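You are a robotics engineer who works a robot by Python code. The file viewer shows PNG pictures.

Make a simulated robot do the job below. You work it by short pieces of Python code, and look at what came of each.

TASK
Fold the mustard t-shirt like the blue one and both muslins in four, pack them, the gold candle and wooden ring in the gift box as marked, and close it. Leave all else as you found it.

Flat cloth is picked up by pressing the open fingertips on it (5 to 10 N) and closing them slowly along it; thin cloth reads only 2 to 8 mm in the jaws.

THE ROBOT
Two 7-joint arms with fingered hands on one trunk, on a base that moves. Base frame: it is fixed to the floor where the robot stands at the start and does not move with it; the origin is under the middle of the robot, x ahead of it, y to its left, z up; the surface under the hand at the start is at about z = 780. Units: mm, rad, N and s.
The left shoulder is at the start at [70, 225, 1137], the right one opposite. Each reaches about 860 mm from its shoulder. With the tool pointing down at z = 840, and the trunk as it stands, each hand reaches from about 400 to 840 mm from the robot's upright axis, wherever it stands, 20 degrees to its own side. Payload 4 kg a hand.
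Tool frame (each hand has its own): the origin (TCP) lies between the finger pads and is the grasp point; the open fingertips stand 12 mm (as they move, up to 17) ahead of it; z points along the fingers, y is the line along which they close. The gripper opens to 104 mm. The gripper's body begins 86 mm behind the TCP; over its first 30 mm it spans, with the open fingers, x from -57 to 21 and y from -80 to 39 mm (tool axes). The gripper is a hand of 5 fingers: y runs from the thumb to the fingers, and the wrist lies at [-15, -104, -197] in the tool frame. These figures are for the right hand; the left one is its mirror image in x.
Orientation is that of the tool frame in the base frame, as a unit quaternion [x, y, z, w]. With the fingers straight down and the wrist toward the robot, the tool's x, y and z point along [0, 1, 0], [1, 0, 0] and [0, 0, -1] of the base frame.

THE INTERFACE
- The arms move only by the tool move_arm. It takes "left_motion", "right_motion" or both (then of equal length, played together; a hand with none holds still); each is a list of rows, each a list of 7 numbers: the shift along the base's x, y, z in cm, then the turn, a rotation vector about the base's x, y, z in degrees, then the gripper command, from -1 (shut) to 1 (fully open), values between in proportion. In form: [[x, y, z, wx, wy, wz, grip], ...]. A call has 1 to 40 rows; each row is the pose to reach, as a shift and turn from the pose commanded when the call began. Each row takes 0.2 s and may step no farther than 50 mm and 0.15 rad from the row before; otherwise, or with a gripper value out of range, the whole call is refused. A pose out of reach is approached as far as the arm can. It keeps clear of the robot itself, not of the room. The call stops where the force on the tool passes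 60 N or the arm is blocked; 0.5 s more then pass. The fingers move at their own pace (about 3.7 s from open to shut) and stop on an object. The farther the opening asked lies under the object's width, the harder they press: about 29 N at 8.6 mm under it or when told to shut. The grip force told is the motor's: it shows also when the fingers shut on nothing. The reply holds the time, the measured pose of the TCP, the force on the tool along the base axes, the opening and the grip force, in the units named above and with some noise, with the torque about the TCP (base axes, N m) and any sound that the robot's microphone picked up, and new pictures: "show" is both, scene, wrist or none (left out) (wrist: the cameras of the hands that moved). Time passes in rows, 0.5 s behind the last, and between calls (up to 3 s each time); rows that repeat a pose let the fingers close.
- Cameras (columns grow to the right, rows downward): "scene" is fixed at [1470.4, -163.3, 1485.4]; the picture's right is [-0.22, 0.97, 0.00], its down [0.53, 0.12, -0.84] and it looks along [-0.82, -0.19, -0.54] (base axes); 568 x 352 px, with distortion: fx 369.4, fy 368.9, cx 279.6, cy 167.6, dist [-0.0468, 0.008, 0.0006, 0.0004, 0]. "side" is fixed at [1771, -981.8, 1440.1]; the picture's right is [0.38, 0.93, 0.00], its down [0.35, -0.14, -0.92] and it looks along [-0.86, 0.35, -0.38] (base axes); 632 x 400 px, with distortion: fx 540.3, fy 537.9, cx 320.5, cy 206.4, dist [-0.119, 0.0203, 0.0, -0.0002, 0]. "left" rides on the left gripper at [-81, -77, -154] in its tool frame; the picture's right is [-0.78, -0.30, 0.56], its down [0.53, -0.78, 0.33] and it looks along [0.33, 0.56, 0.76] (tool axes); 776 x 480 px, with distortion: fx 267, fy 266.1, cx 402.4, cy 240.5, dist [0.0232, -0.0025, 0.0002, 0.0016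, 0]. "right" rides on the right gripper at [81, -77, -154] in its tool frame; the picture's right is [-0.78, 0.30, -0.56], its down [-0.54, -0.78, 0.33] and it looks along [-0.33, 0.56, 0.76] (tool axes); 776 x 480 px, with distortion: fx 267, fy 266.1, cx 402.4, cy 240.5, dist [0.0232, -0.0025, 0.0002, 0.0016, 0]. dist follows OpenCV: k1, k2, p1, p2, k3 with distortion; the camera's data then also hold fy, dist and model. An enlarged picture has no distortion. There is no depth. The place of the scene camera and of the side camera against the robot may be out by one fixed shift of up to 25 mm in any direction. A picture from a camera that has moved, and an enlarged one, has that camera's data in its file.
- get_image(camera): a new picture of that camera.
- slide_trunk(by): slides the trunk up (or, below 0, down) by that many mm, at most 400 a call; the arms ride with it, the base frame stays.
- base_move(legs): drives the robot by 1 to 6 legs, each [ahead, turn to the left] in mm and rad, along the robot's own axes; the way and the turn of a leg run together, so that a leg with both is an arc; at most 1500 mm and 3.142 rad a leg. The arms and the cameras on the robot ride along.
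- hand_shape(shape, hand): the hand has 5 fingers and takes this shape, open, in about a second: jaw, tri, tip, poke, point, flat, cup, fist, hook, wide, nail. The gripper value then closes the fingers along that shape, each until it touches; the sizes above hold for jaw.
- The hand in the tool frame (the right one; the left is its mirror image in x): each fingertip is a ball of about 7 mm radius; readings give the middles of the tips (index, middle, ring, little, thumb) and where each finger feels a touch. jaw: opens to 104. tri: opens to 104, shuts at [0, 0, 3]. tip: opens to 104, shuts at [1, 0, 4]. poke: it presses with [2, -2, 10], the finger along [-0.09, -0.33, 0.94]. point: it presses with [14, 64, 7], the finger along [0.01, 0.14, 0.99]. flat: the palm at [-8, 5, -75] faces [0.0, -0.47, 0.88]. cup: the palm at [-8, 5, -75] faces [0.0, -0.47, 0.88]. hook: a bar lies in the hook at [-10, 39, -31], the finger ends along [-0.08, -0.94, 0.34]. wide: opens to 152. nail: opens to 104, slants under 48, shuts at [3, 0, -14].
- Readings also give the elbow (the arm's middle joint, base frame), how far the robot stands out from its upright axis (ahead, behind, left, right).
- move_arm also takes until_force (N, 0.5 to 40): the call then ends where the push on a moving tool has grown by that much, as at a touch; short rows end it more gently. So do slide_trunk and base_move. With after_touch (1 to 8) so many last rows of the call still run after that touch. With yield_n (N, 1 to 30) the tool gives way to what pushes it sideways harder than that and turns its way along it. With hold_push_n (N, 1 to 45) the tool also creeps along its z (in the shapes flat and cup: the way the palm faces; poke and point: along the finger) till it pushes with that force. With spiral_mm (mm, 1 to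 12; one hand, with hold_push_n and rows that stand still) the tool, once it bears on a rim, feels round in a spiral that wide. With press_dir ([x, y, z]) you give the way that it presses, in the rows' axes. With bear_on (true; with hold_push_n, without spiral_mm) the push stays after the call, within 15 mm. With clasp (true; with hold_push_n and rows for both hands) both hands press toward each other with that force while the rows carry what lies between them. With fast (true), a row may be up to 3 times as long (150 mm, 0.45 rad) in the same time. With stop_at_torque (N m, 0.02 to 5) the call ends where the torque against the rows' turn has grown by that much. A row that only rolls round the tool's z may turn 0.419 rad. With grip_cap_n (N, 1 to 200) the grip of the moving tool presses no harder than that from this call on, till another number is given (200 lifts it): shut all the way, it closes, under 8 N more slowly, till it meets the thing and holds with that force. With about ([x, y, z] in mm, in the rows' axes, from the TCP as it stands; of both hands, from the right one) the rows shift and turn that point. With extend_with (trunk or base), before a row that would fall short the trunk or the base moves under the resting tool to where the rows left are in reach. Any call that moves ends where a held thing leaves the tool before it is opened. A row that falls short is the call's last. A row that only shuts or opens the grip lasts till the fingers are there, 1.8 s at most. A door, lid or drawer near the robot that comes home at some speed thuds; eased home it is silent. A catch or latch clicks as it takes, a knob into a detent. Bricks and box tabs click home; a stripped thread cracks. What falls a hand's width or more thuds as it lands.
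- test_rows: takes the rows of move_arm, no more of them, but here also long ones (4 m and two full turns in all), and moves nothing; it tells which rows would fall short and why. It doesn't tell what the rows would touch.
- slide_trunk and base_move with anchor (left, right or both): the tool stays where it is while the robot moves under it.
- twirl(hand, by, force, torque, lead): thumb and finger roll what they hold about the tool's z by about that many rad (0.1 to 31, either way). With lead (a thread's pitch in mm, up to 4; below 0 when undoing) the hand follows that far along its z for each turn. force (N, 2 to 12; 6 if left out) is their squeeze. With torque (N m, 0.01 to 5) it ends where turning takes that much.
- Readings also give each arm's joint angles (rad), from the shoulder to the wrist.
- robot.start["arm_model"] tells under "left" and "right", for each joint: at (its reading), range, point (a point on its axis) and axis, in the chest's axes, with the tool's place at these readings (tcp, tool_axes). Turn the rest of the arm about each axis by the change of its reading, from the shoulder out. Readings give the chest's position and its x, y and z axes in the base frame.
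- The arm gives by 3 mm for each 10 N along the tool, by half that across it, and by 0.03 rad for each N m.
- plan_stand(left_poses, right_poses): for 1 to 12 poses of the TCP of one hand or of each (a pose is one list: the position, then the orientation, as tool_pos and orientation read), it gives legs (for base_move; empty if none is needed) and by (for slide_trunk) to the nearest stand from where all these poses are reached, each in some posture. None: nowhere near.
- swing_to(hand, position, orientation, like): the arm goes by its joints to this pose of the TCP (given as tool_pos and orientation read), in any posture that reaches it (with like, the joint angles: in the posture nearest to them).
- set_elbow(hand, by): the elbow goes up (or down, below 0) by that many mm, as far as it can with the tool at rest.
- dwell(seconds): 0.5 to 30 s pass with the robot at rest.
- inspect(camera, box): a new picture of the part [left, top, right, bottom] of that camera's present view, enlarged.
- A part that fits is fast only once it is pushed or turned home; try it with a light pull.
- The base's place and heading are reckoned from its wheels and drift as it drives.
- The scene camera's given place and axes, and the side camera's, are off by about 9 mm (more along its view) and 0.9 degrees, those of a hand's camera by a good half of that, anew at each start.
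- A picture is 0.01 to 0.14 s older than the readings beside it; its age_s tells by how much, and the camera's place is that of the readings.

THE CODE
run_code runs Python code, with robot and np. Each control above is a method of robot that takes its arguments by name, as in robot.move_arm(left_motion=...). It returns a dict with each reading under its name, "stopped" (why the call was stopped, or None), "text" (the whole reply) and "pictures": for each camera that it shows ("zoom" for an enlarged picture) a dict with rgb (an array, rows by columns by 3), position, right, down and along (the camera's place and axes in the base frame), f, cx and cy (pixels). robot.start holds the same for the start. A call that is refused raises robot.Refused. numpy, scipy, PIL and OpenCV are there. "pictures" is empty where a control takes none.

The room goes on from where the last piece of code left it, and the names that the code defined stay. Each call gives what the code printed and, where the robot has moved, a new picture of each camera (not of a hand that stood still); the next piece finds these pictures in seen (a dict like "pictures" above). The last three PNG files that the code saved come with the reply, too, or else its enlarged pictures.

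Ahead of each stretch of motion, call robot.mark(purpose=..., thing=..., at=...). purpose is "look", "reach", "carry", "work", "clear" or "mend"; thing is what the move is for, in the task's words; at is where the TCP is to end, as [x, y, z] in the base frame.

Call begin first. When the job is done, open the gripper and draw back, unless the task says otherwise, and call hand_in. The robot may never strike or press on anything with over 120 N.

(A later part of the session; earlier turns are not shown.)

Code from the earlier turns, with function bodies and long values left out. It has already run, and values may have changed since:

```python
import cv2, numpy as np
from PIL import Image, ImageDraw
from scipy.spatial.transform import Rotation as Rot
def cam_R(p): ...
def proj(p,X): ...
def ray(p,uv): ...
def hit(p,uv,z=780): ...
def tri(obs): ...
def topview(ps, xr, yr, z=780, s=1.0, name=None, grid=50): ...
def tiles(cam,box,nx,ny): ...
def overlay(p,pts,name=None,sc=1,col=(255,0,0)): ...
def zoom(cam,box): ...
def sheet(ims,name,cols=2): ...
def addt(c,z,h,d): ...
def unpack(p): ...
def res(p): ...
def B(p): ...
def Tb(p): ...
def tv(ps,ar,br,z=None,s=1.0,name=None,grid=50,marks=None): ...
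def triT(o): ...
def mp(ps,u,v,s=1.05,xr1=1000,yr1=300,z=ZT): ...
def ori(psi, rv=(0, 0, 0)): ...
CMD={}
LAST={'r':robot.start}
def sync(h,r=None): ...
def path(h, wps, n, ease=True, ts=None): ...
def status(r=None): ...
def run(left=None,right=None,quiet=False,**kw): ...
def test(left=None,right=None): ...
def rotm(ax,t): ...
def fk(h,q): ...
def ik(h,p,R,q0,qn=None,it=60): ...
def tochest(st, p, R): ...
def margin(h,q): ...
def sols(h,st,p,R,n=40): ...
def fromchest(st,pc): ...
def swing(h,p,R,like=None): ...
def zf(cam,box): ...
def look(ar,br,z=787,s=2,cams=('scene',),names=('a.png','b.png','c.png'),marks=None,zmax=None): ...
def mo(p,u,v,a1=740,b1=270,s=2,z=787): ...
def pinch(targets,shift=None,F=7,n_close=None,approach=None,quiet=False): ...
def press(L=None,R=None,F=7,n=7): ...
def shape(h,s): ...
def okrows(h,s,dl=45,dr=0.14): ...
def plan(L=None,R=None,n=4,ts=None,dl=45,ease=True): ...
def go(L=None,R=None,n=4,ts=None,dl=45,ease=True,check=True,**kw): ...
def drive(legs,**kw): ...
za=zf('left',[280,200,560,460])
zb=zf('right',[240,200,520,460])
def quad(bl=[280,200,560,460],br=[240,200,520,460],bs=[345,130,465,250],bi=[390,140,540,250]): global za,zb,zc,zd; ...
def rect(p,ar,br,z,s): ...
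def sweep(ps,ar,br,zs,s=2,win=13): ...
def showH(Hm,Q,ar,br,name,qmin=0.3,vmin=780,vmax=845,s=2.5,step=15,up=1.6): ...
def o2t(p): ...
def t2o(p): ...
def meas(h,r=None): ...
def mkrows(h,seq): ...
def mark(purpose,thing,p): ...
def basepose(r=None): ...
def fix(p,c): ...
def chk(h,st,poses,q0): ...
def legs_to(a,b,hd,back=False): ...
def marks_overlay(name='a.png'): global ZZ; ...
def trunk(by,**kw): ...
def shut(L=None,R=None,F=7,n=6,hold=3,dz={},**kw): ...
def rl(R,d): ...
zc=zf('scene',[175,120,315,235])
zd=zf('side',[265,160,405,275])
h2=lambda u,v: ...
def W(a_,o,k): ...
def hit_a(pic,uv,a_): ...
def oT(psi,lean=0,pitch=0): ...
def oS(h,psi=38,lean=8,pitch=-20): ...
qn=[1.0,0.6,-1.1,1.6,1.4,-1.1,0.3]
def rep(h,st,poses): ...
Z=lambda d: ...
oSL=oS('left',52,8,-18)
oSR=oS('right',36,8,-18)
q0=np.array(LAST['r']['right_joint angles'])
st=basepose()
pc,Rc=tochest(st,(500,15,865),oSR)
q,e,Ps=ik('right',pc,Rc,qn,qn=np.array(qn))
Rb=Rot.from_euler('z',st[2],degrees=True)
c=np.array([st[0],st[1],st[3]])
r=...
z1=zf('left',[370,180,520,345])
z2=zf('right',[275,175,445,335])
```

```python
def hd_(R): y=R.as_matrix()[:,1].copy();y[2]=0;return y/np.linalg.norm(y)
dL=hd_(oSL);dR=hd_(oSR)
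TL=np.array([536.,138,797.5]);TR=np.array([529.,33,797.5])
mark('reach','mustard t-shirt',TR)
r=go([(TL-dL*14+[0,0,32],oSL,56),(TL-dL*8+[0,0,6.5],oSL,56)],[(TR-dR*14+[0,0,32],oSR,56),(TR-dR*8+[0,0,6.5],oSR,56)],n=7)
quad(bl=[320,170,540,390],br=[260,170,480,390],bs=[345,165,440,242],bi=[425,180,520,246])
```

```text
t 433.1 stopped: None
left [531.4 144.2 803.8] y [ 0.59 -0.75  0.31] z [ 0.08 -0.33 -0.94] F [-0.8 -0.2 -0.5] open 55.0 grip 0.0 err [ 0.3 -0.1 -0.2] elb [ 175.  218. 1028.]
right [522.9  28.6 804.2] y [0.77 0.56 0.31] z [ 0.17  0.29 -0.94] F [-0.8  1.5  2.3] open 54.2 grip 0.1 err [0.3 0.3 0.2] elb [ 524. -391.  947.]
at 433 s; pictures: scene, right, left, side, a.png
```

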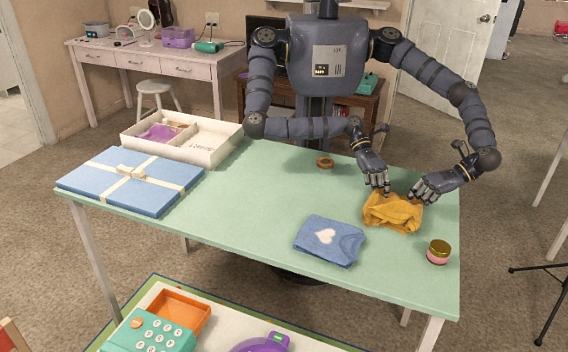

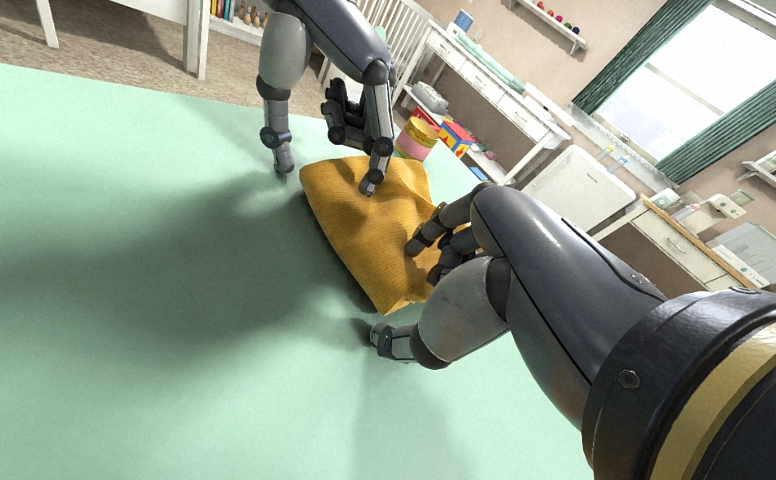

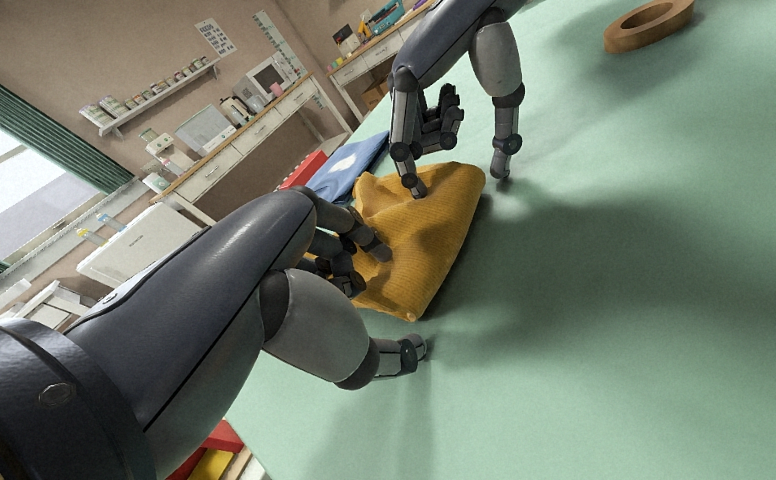

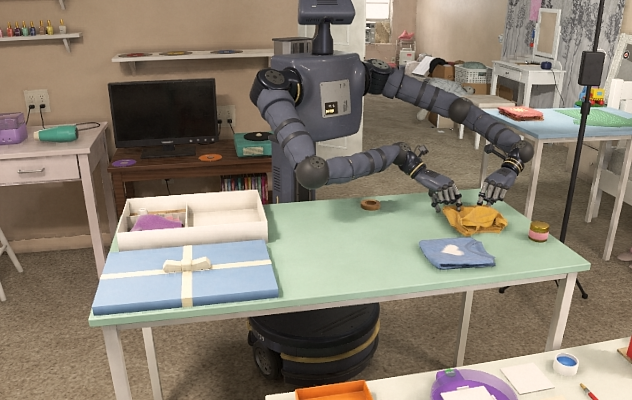

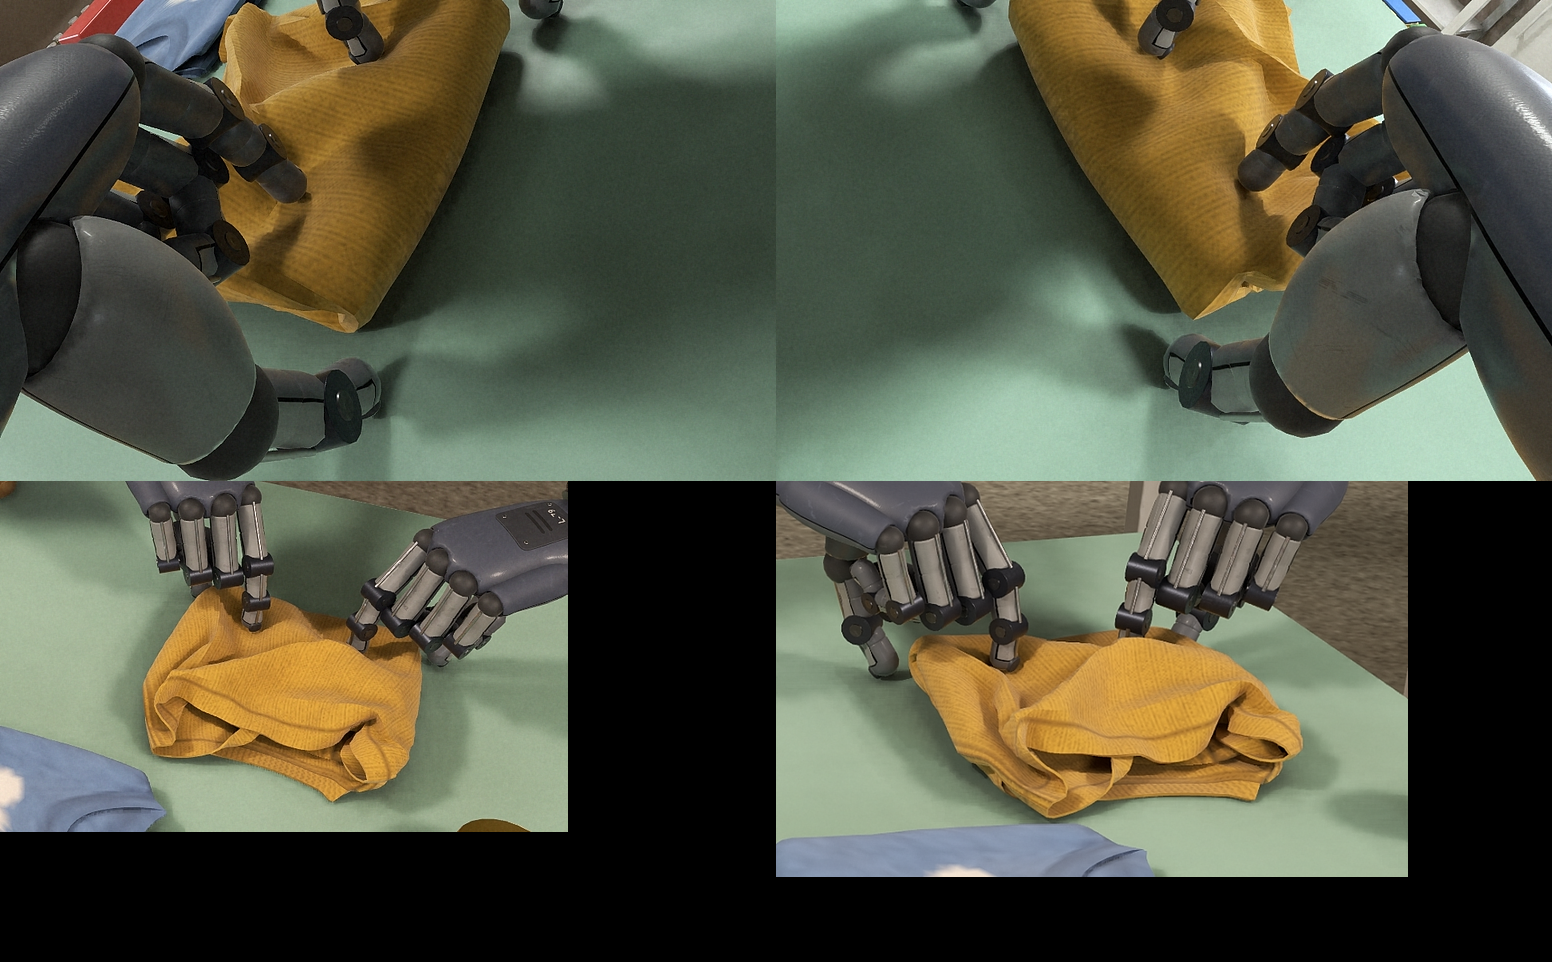

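```python
r=go([(TL,oSL,10),(TL,oSL,0),(TL,oSL,0)],[(TR,oSR,10),(TR,oSR,0),(TR,oSR,0)],n=14,ts=[9,11,14],ease=False,grip_cap_n=20)
quad(bl=[320,170,540,390],br=[260,170,480,390],bs=[345,165,440,242],bi=[425,180,520,246])
```

```text
t 436.7 stopped: None
left [536.5 138.1 797.7] y [ 0.59 -0.75  0.31] z [ 0.08 -0.33 -0.94] F [ 0.  -0.7  0.8] open 9.9 grip 19.9 err [0.5 0.1 0.2] elb [ 180.  214. 1024.]
right [529.   33.3 798.1] y [0.77 0.56 0.31] z [ 0.17  0.29 -0.94] F [-2.3  1.7  3.8] open 7.0 grip 20.6 err [-0.   0.3  0.6] elb [ 524. -389.  950.]
at 437 s; pictures: scene, right, left, side, a.png
```

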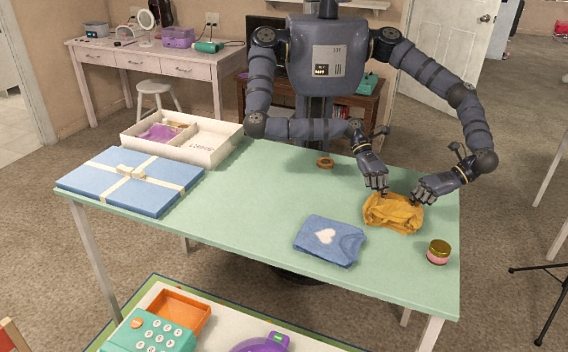

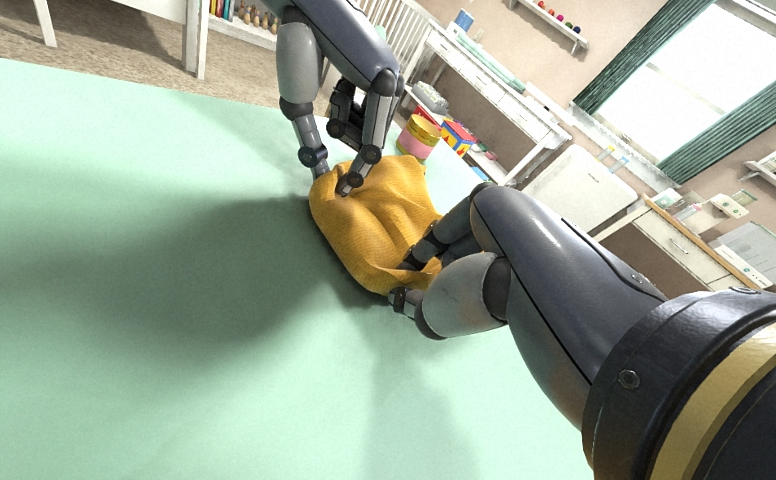

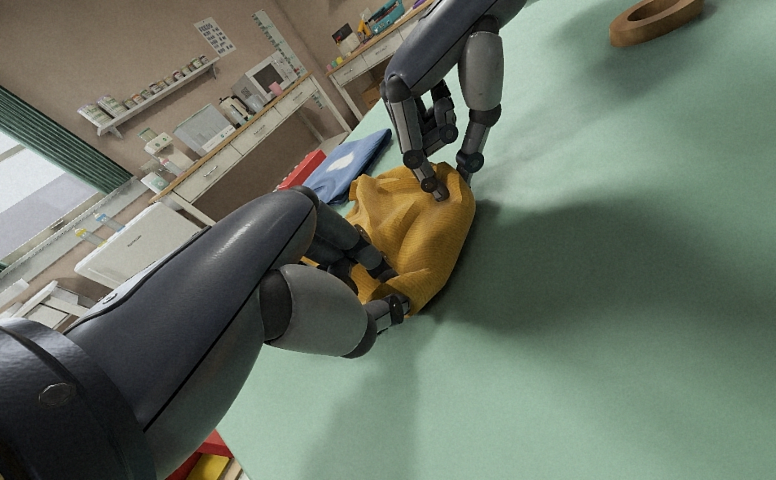

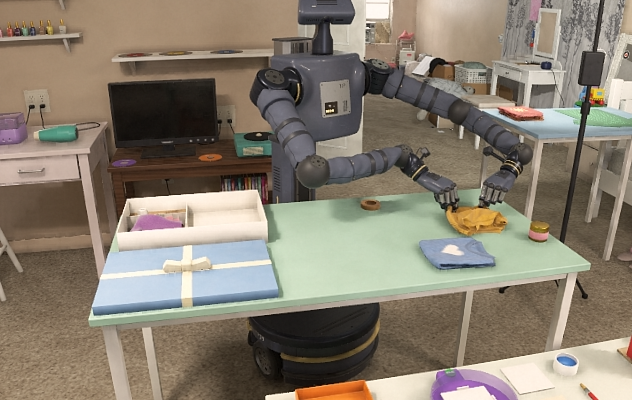

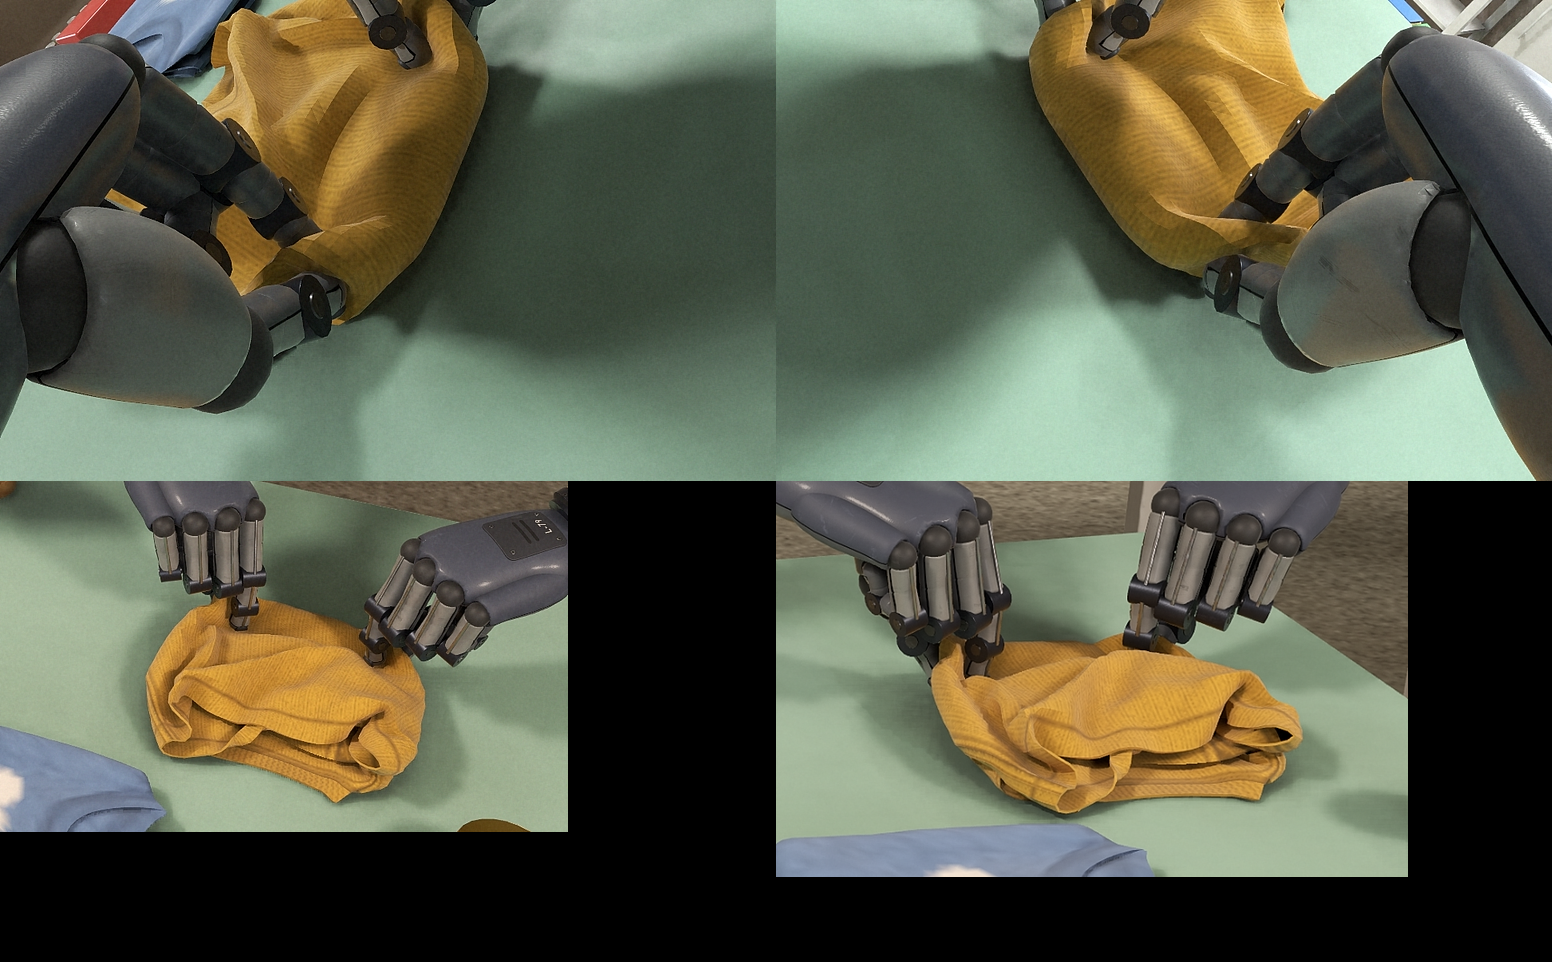

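```python
mark('carry','mustard t-shirt',(555,33,890))
r=go([((538,139,825),oSL,0),((560,140,890),oS('left',52,8,-10),0)],[((533,32,825),oSR,0),((556,31,890),oS('right',36,8,-10),0)],n=8,ts=[1.6,4])
quad(bl=[320,170,580,430],br=[220,170,480,430],bs=[345,155,445,242],bi=[425,165,525,246])
```

```text
t 438.8 stopped: None
left [560.2 140.3 889.3] y [ 0.61 -0.78  0.17] z [-0.   -0.22 -0.98] F [-0.3 -0.5 -1.1] open 9.8 grip 19.6 err [ 0.2  0.3 -0.7] elb [ 204.  220. 1081.]
right [555.5  31.1 890.5] y [0.8  0.58 0.17] z [ 0.06  0.21 -0.98] F [-0.8  3.   1.4] open 7.0 grip 19.8 err [-0.5  0.1  0.5] elb [ 552. -377. 1003.]
at 439 s; pictures: scene, right, left, side, a.png
```

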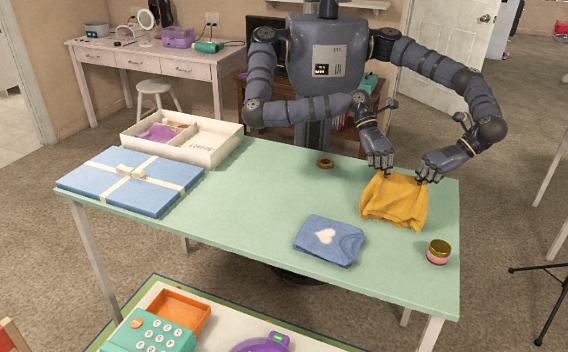

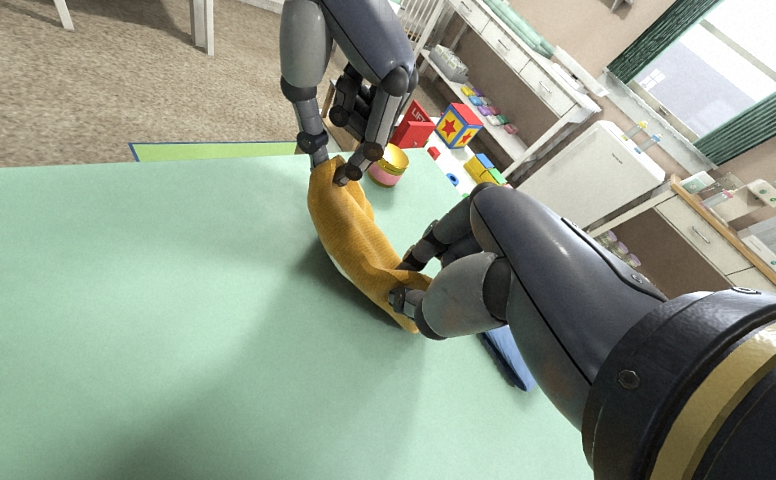

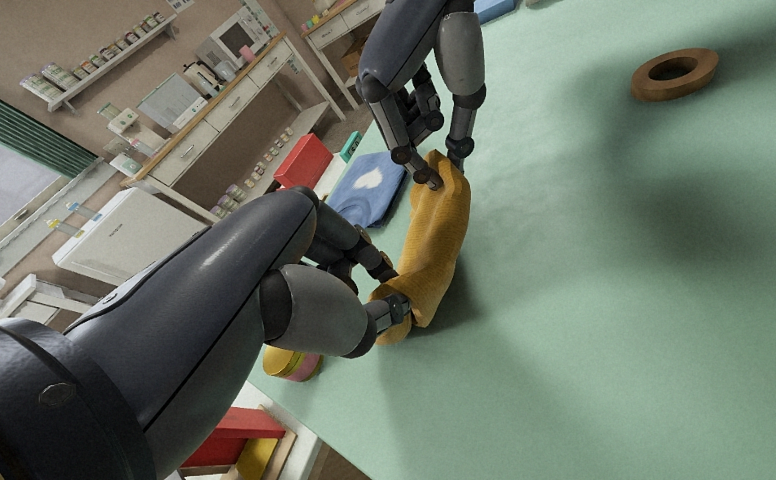

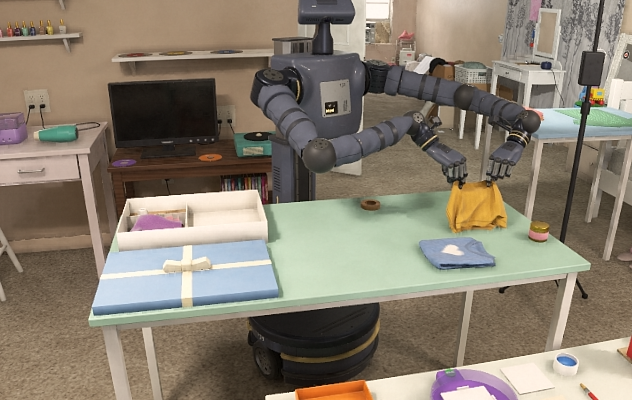

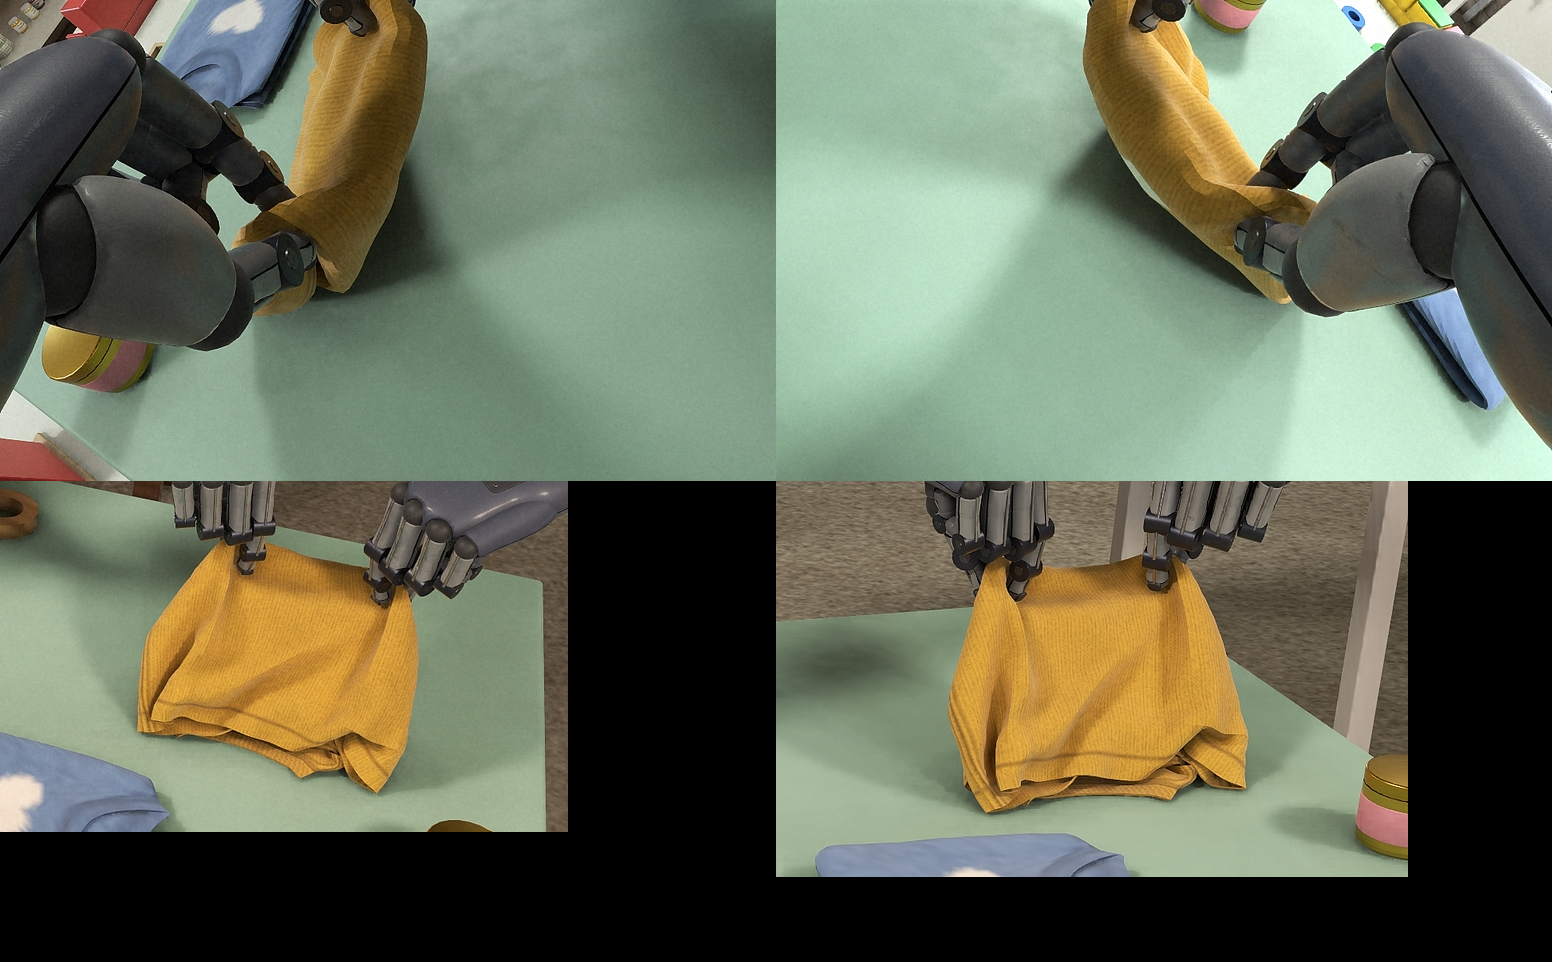

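```python
def SW(c,yaw,pl,pr,pitch,half=54.5,lean=8,op=0):
    c=np.array(c,float);u=Z(yaw).apply([0,half,0])
    return (c+u,Z(yaw)*oS('left',pl,lean,pitch),op),(c-u,Z(yaw)*oS('right',pr,lean,pitch),op)
bp=basepose();HD=-30
rel=Z(-HD).apply([322-bp[0],-635-bp[1],0]);cw=Z(bp[2]).apply(rel)+[bp[0],bp[1],1022];yw=bp[2]-HD
print(np.round(cw),yw)
ws=[SW((575,84,950),0,54,35,-5),SW((580,30,1005),10,57,33,-2),SW((560,-130,1022),33,63,30,0),SW(cw,yw,68,27,0)]
mark('carry','mustard t-shirt',ws[-1][1][0])
r=go([w[0] for w in ws],[w[1] for w in ws],n=24,ts=[1.3,2.8,4.8,7])
quad(bl=[300,130,620,430],br=[180,130,500,430],bs=[230,70,340,180],bi=[290,125,410,235])
print(r['left_joint angles'],r['right_joint angles'])
```

```text
[ 497. -302. 1022.] 56.96062119246394
t 444.5 stopped: None
left [ 452.  -272.8 1021.7] y [ 0.98 -0.19  0.  ] z [-0.02 -0.14 -0.99] F [ 1.  -0.3 -1. ] open 8.3 grip 20.2 err [ 0.4 -0.7 -0.3] elb [ 311.   90. 1277.]
right [ 542.8 -331.9 1022.6] y [ 0.11  0.99 -0.  ] z [-0.13  0.01 -0.99] F [-0.1  4.2  0.5] open 6.7 grip 20.2 err [-0.3 -0.4  0.6] elb [ 490. -711. 1090.]
[2.018, 0.157, -1.625, 2.164, 1.295, -1.11, 1.562] [0.958, 1.286, -0.579, 2.222, 1.868, -1.351, -0.052]
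at 445 s; pictures: scene, right, left, side, a.png
```

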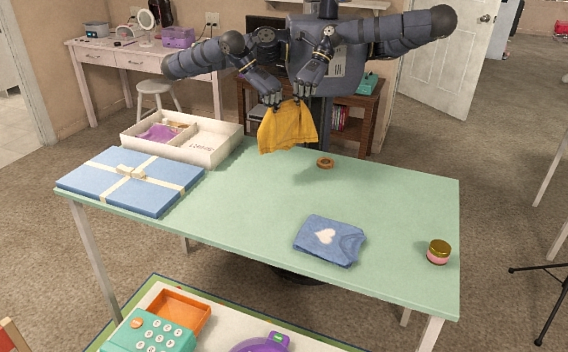

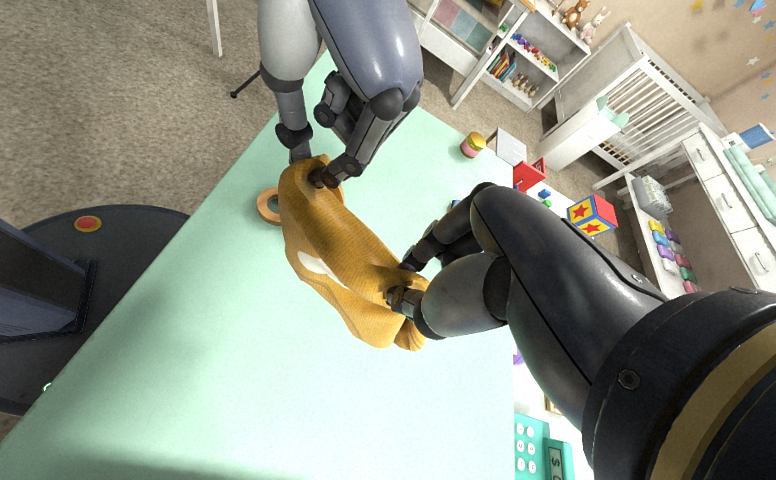

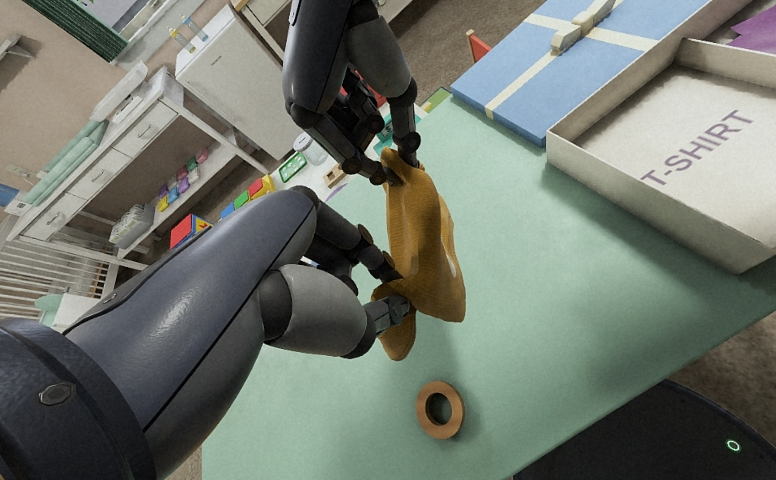

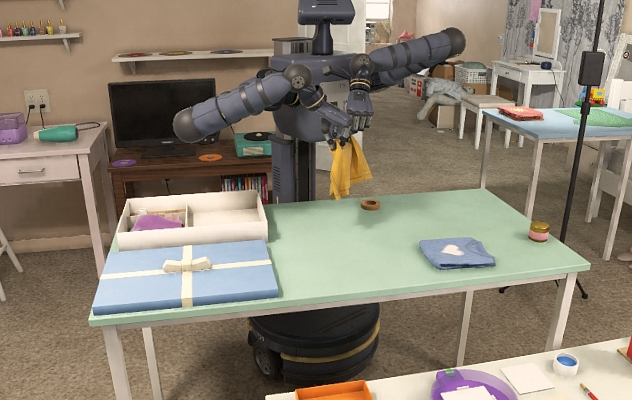

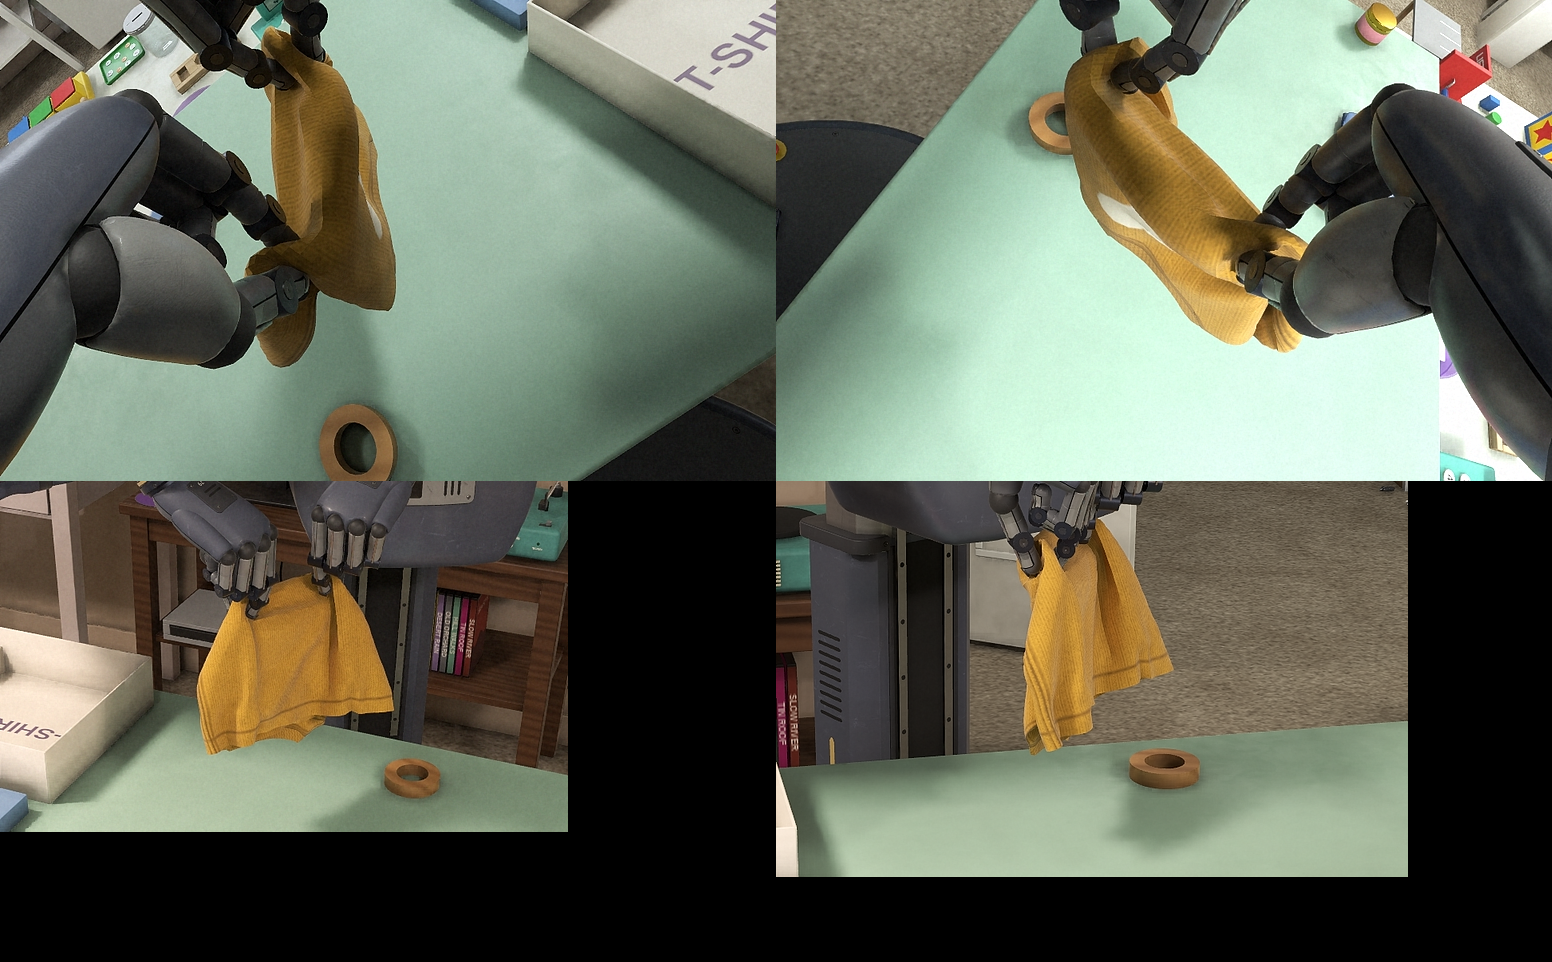

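```python
c=(CMD['left'][0]+CMD['right'][0])/2
for nm,ob in [('hemL',[(zc,(393,712-481)),(zd,(1172-776,671-481))]),('hemR',[(zc,(213,753-481)),(zd,(1049-776,752-481))]),('bulgeR',[(zc,(197,690-481)),(zd,(1024-776,700-481))]),('collar',[(zc,(300,740-481)),(zd,(1093-776,731-481))])]:
    p,res=triT(ob);print(nm,p,np.round(Z(-yw).apply(p-c)),res)
quad(bl=[360,140,520,370],br=[260,140,450,360],bs=[250,90,325,160],bi=[315,130,385,205])
```

```text
hemL [ 459.4 -192.2  898.1] [  71.   92. -124.] [array([-0.1, -0.9]), array([0.4, 1. ])]
hemR [ 598.5 -333.2  891.3] [  29. -102. -131.] [array([-0. , -0.2]), array([0.1, 0.2])]
bulgeR [ 587.  -353.8  940.2] [   5. -103.  -82.] [array([0.8, 9.7]), array([ -4.2, -11.9])]
collar [ 511.  -274.5  871.7] [  30.    3. -150.] [array([0.1, 0.5]), array([-0.3, -0.6])]
at 447 s; pictures: a.png
```

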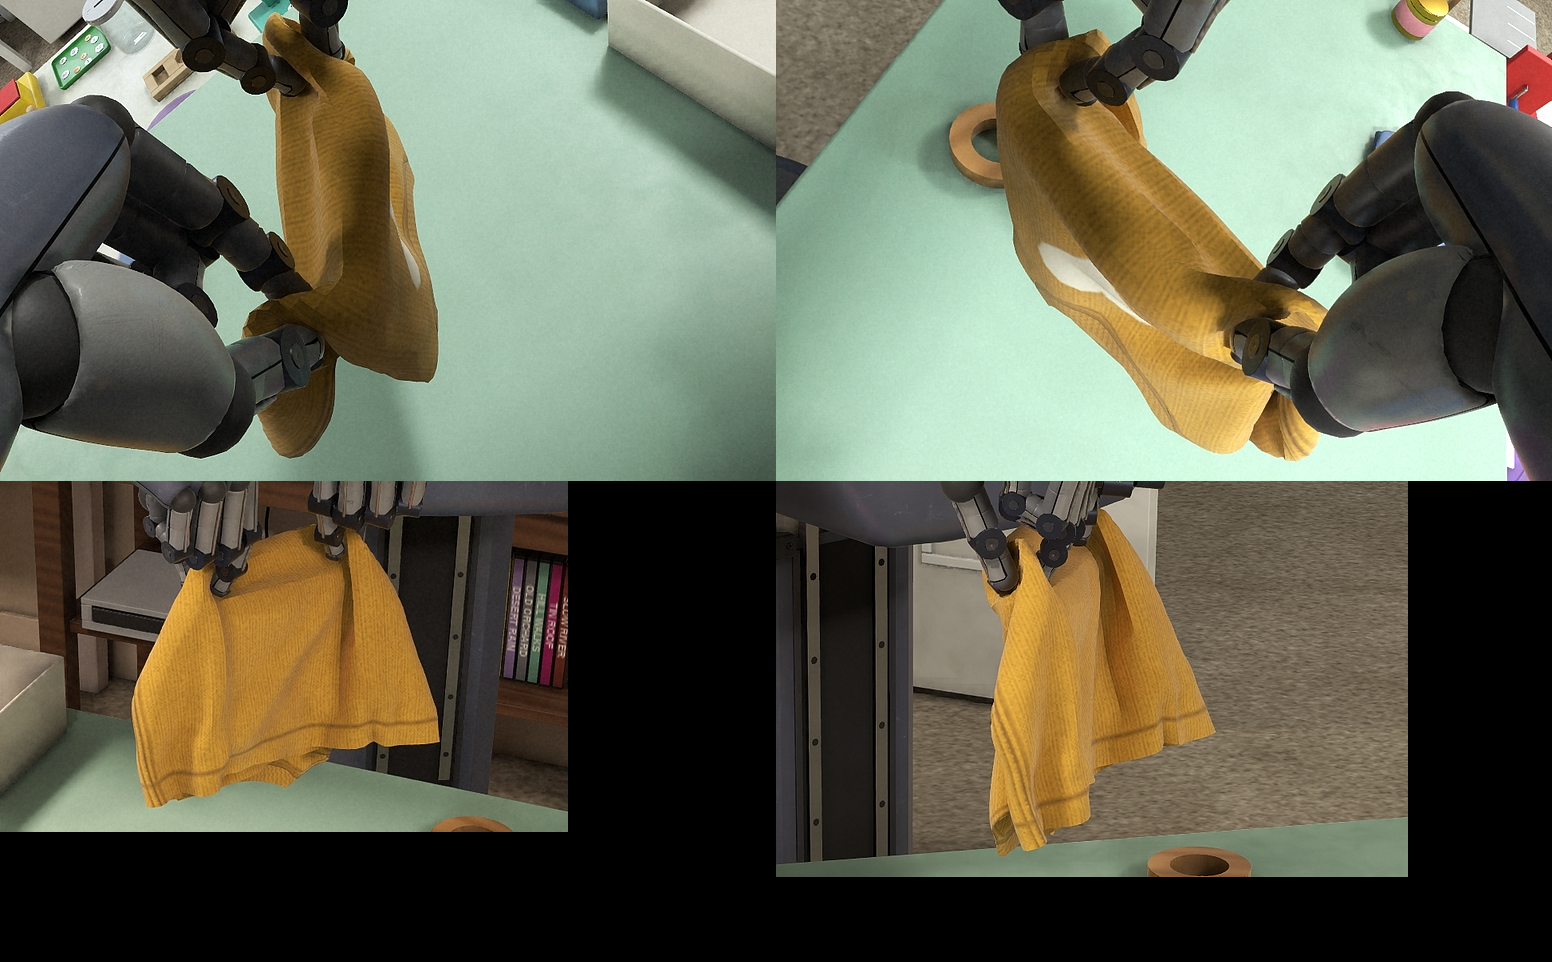

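```python
mark('carry','mustard t-shirt',(322,-690,1022))
r=drive([[0,np.radians(HD-bp[2])]])
quad(bl=[300,100,700,440],br=[120,100,520,440],bs=[170,50,270,170],bi=[160,120,290,250])
```

```text
t 450.0 stopped: None
left [ 322.3 -579.4 1021.7] y [ 0.38 -0.93  0.  ] z [-0.13 -0.06 -0.99] F [-0.7 -0.7 -1.4] open 8.3 grip 20.0 err [0. 0. 0.] elb [ 547. -261. 1276.]
right [ 323.6 -688.4 1022.1] y [ 0.89  0.46 -0.  ] z [-0.06  0.12 -0.99] F [3.3 1.6 1.5] open 6.7 grip 20.0 err [0. 0. 0.] elb [ -22. -855. 1090.]
base [ 102.7 -303.6  -29.5 1135.4]
at 450 s; pictures: scene, right, left, side, a.png
```

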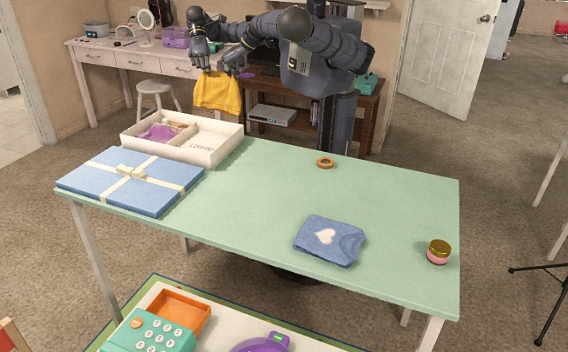

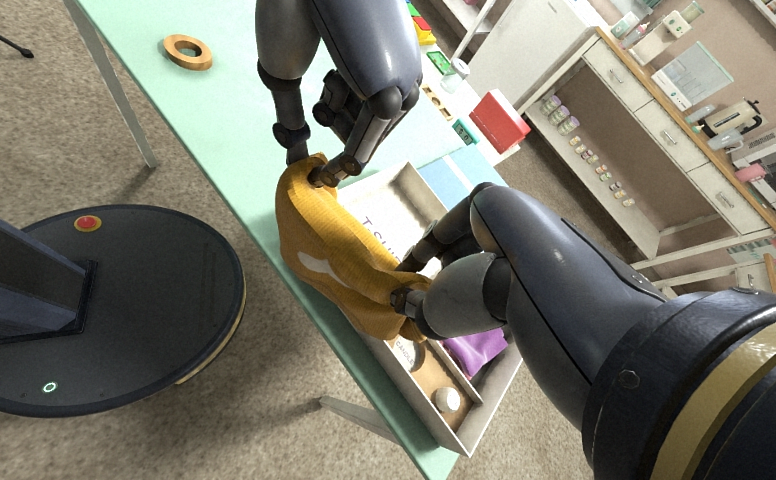

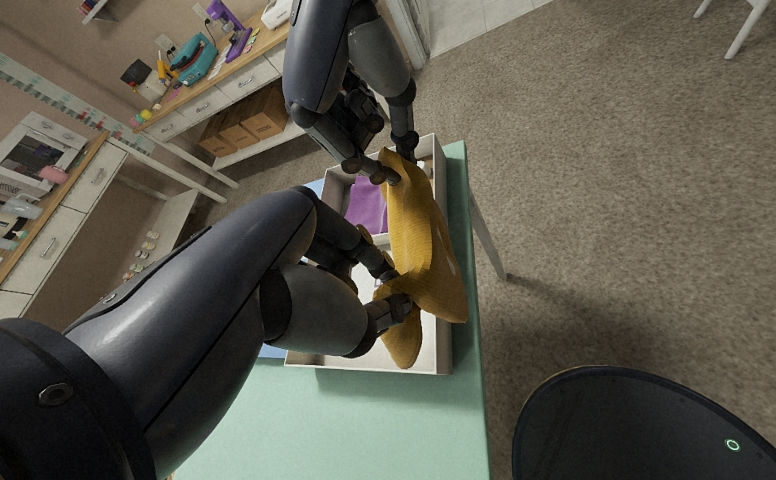

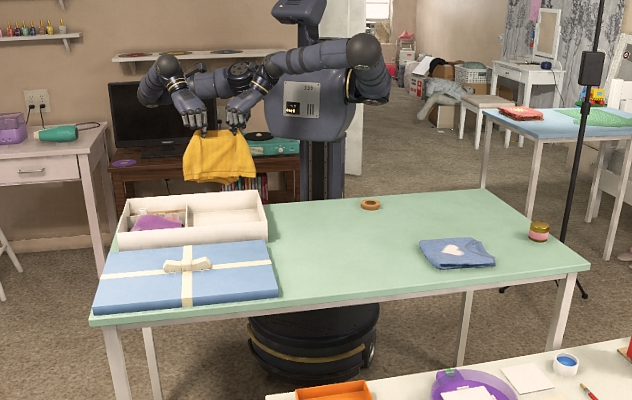

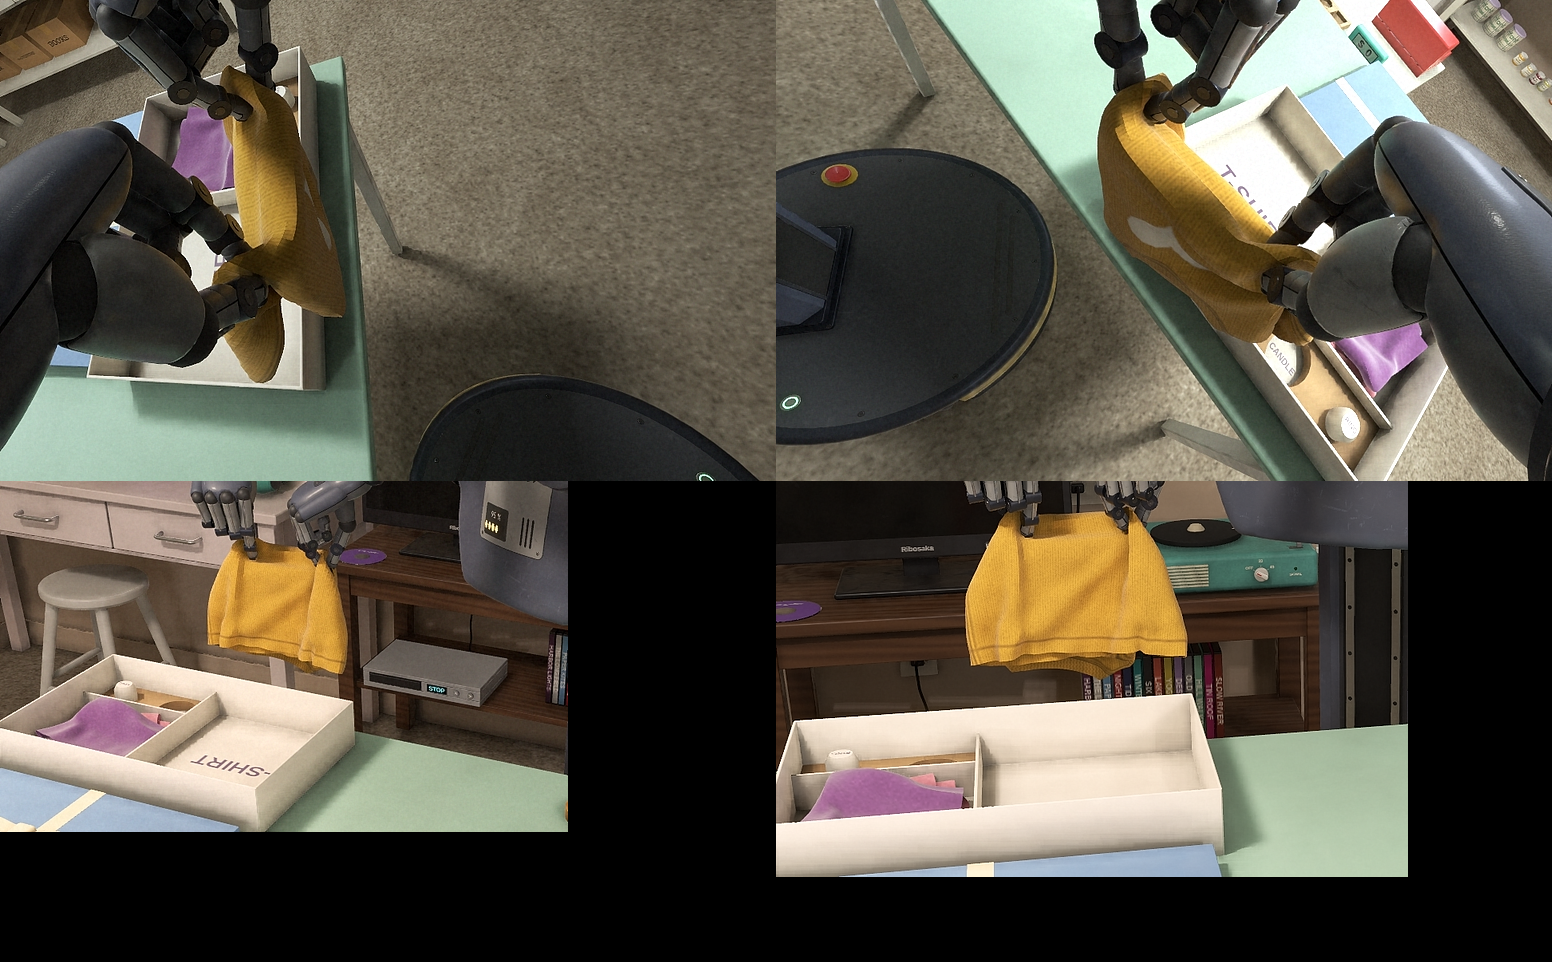

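```python
status()
ps=robot.get_image(camera='scene'); pd=robot.get_image(camera='side')
from PIL import Image
za=zf('side',[150,120,400,320]); zb=zf('scene',[0,100,280,320])
Image.fromarray(za['rgb']).save('a.png'); Image.fromarray(zb['rgb']).save('b.png')
```

```text
t 450.0 stopped: None
left [ 322.3 -579.4 1021.7] y [ 0.38 -0.93  0.  ] z [-0.13 -0.06 -0.99] F [-0.7 -0.7 -1.4] open 8.3 grip 20.0 err [0. 0. 0.] elb [ 547. -261. 1276.]
right [ 323.6 -688.4 1022.1] y [ 0.89  0.46 -0.  ] z [-0.06  0.12 -0.99] F [3.3 1.6 1.5] open 6.7 grip 20.0 err [0. 0. 0.] elb [ -22. -855. 1090.]
at 451 s; pictures: a.png, b.png
```

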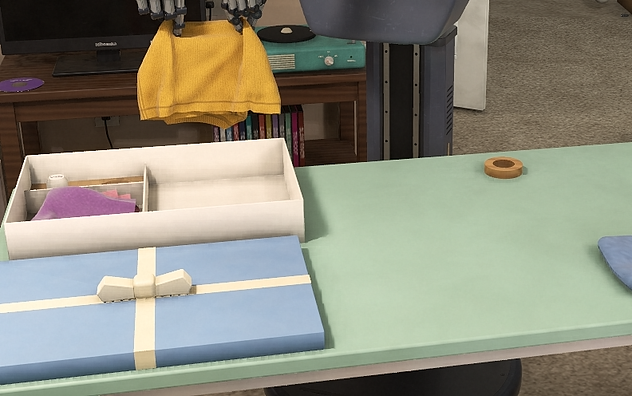

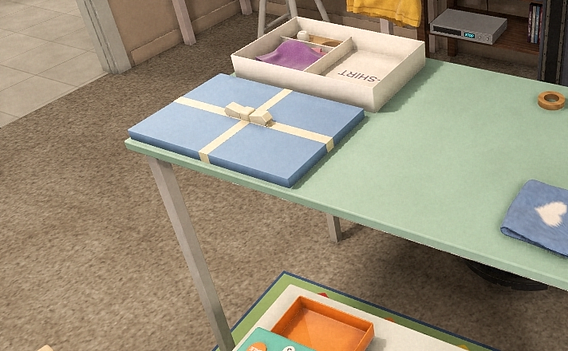

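```python
za=zf('side',[195,95,275,175]); zb=zf('scene',[150,60,230,140])
zc=zf('left',[0,0,776,480]); zd=zf('right',[0,0,776,480])
sheet([Image.fromarray(z['rgb']) for z in(za,zb,zc,zd)],'a.png')
print([z['rgb'].shape for z in (za,zb,zc,zd)])
print(CMD)
```

```text
[(396, 632, 3), (351, 568, 3), (481, 776, 3), (481, 776, 3)]
{'left': [array([ 322.3327901, -579.3582764, 1021.7      ]), Rotation.from_matrix(array([[ 0.91652661,  0.37910484, -0.12750878],
                            [ 0.37509075, -0.9253499 , -0.05508619],
                            [-0.13887368,  0.0026606 , -0.99030653]])), np.float64(0.0)], 'right': [array([ 323.63045109, -688.36844141, 1022.1       ]), Rotation.from_matrix(array([[-0.4578697 ,  0.88667564, -0.06451079],
                            [ 0.87835804,  0.46239043,  0.12117033],
                            [ 0.13726795, -0.00118334, -0.99053324]])), np.float64(0.0)]}
at 451 s; pictures: a.png
```

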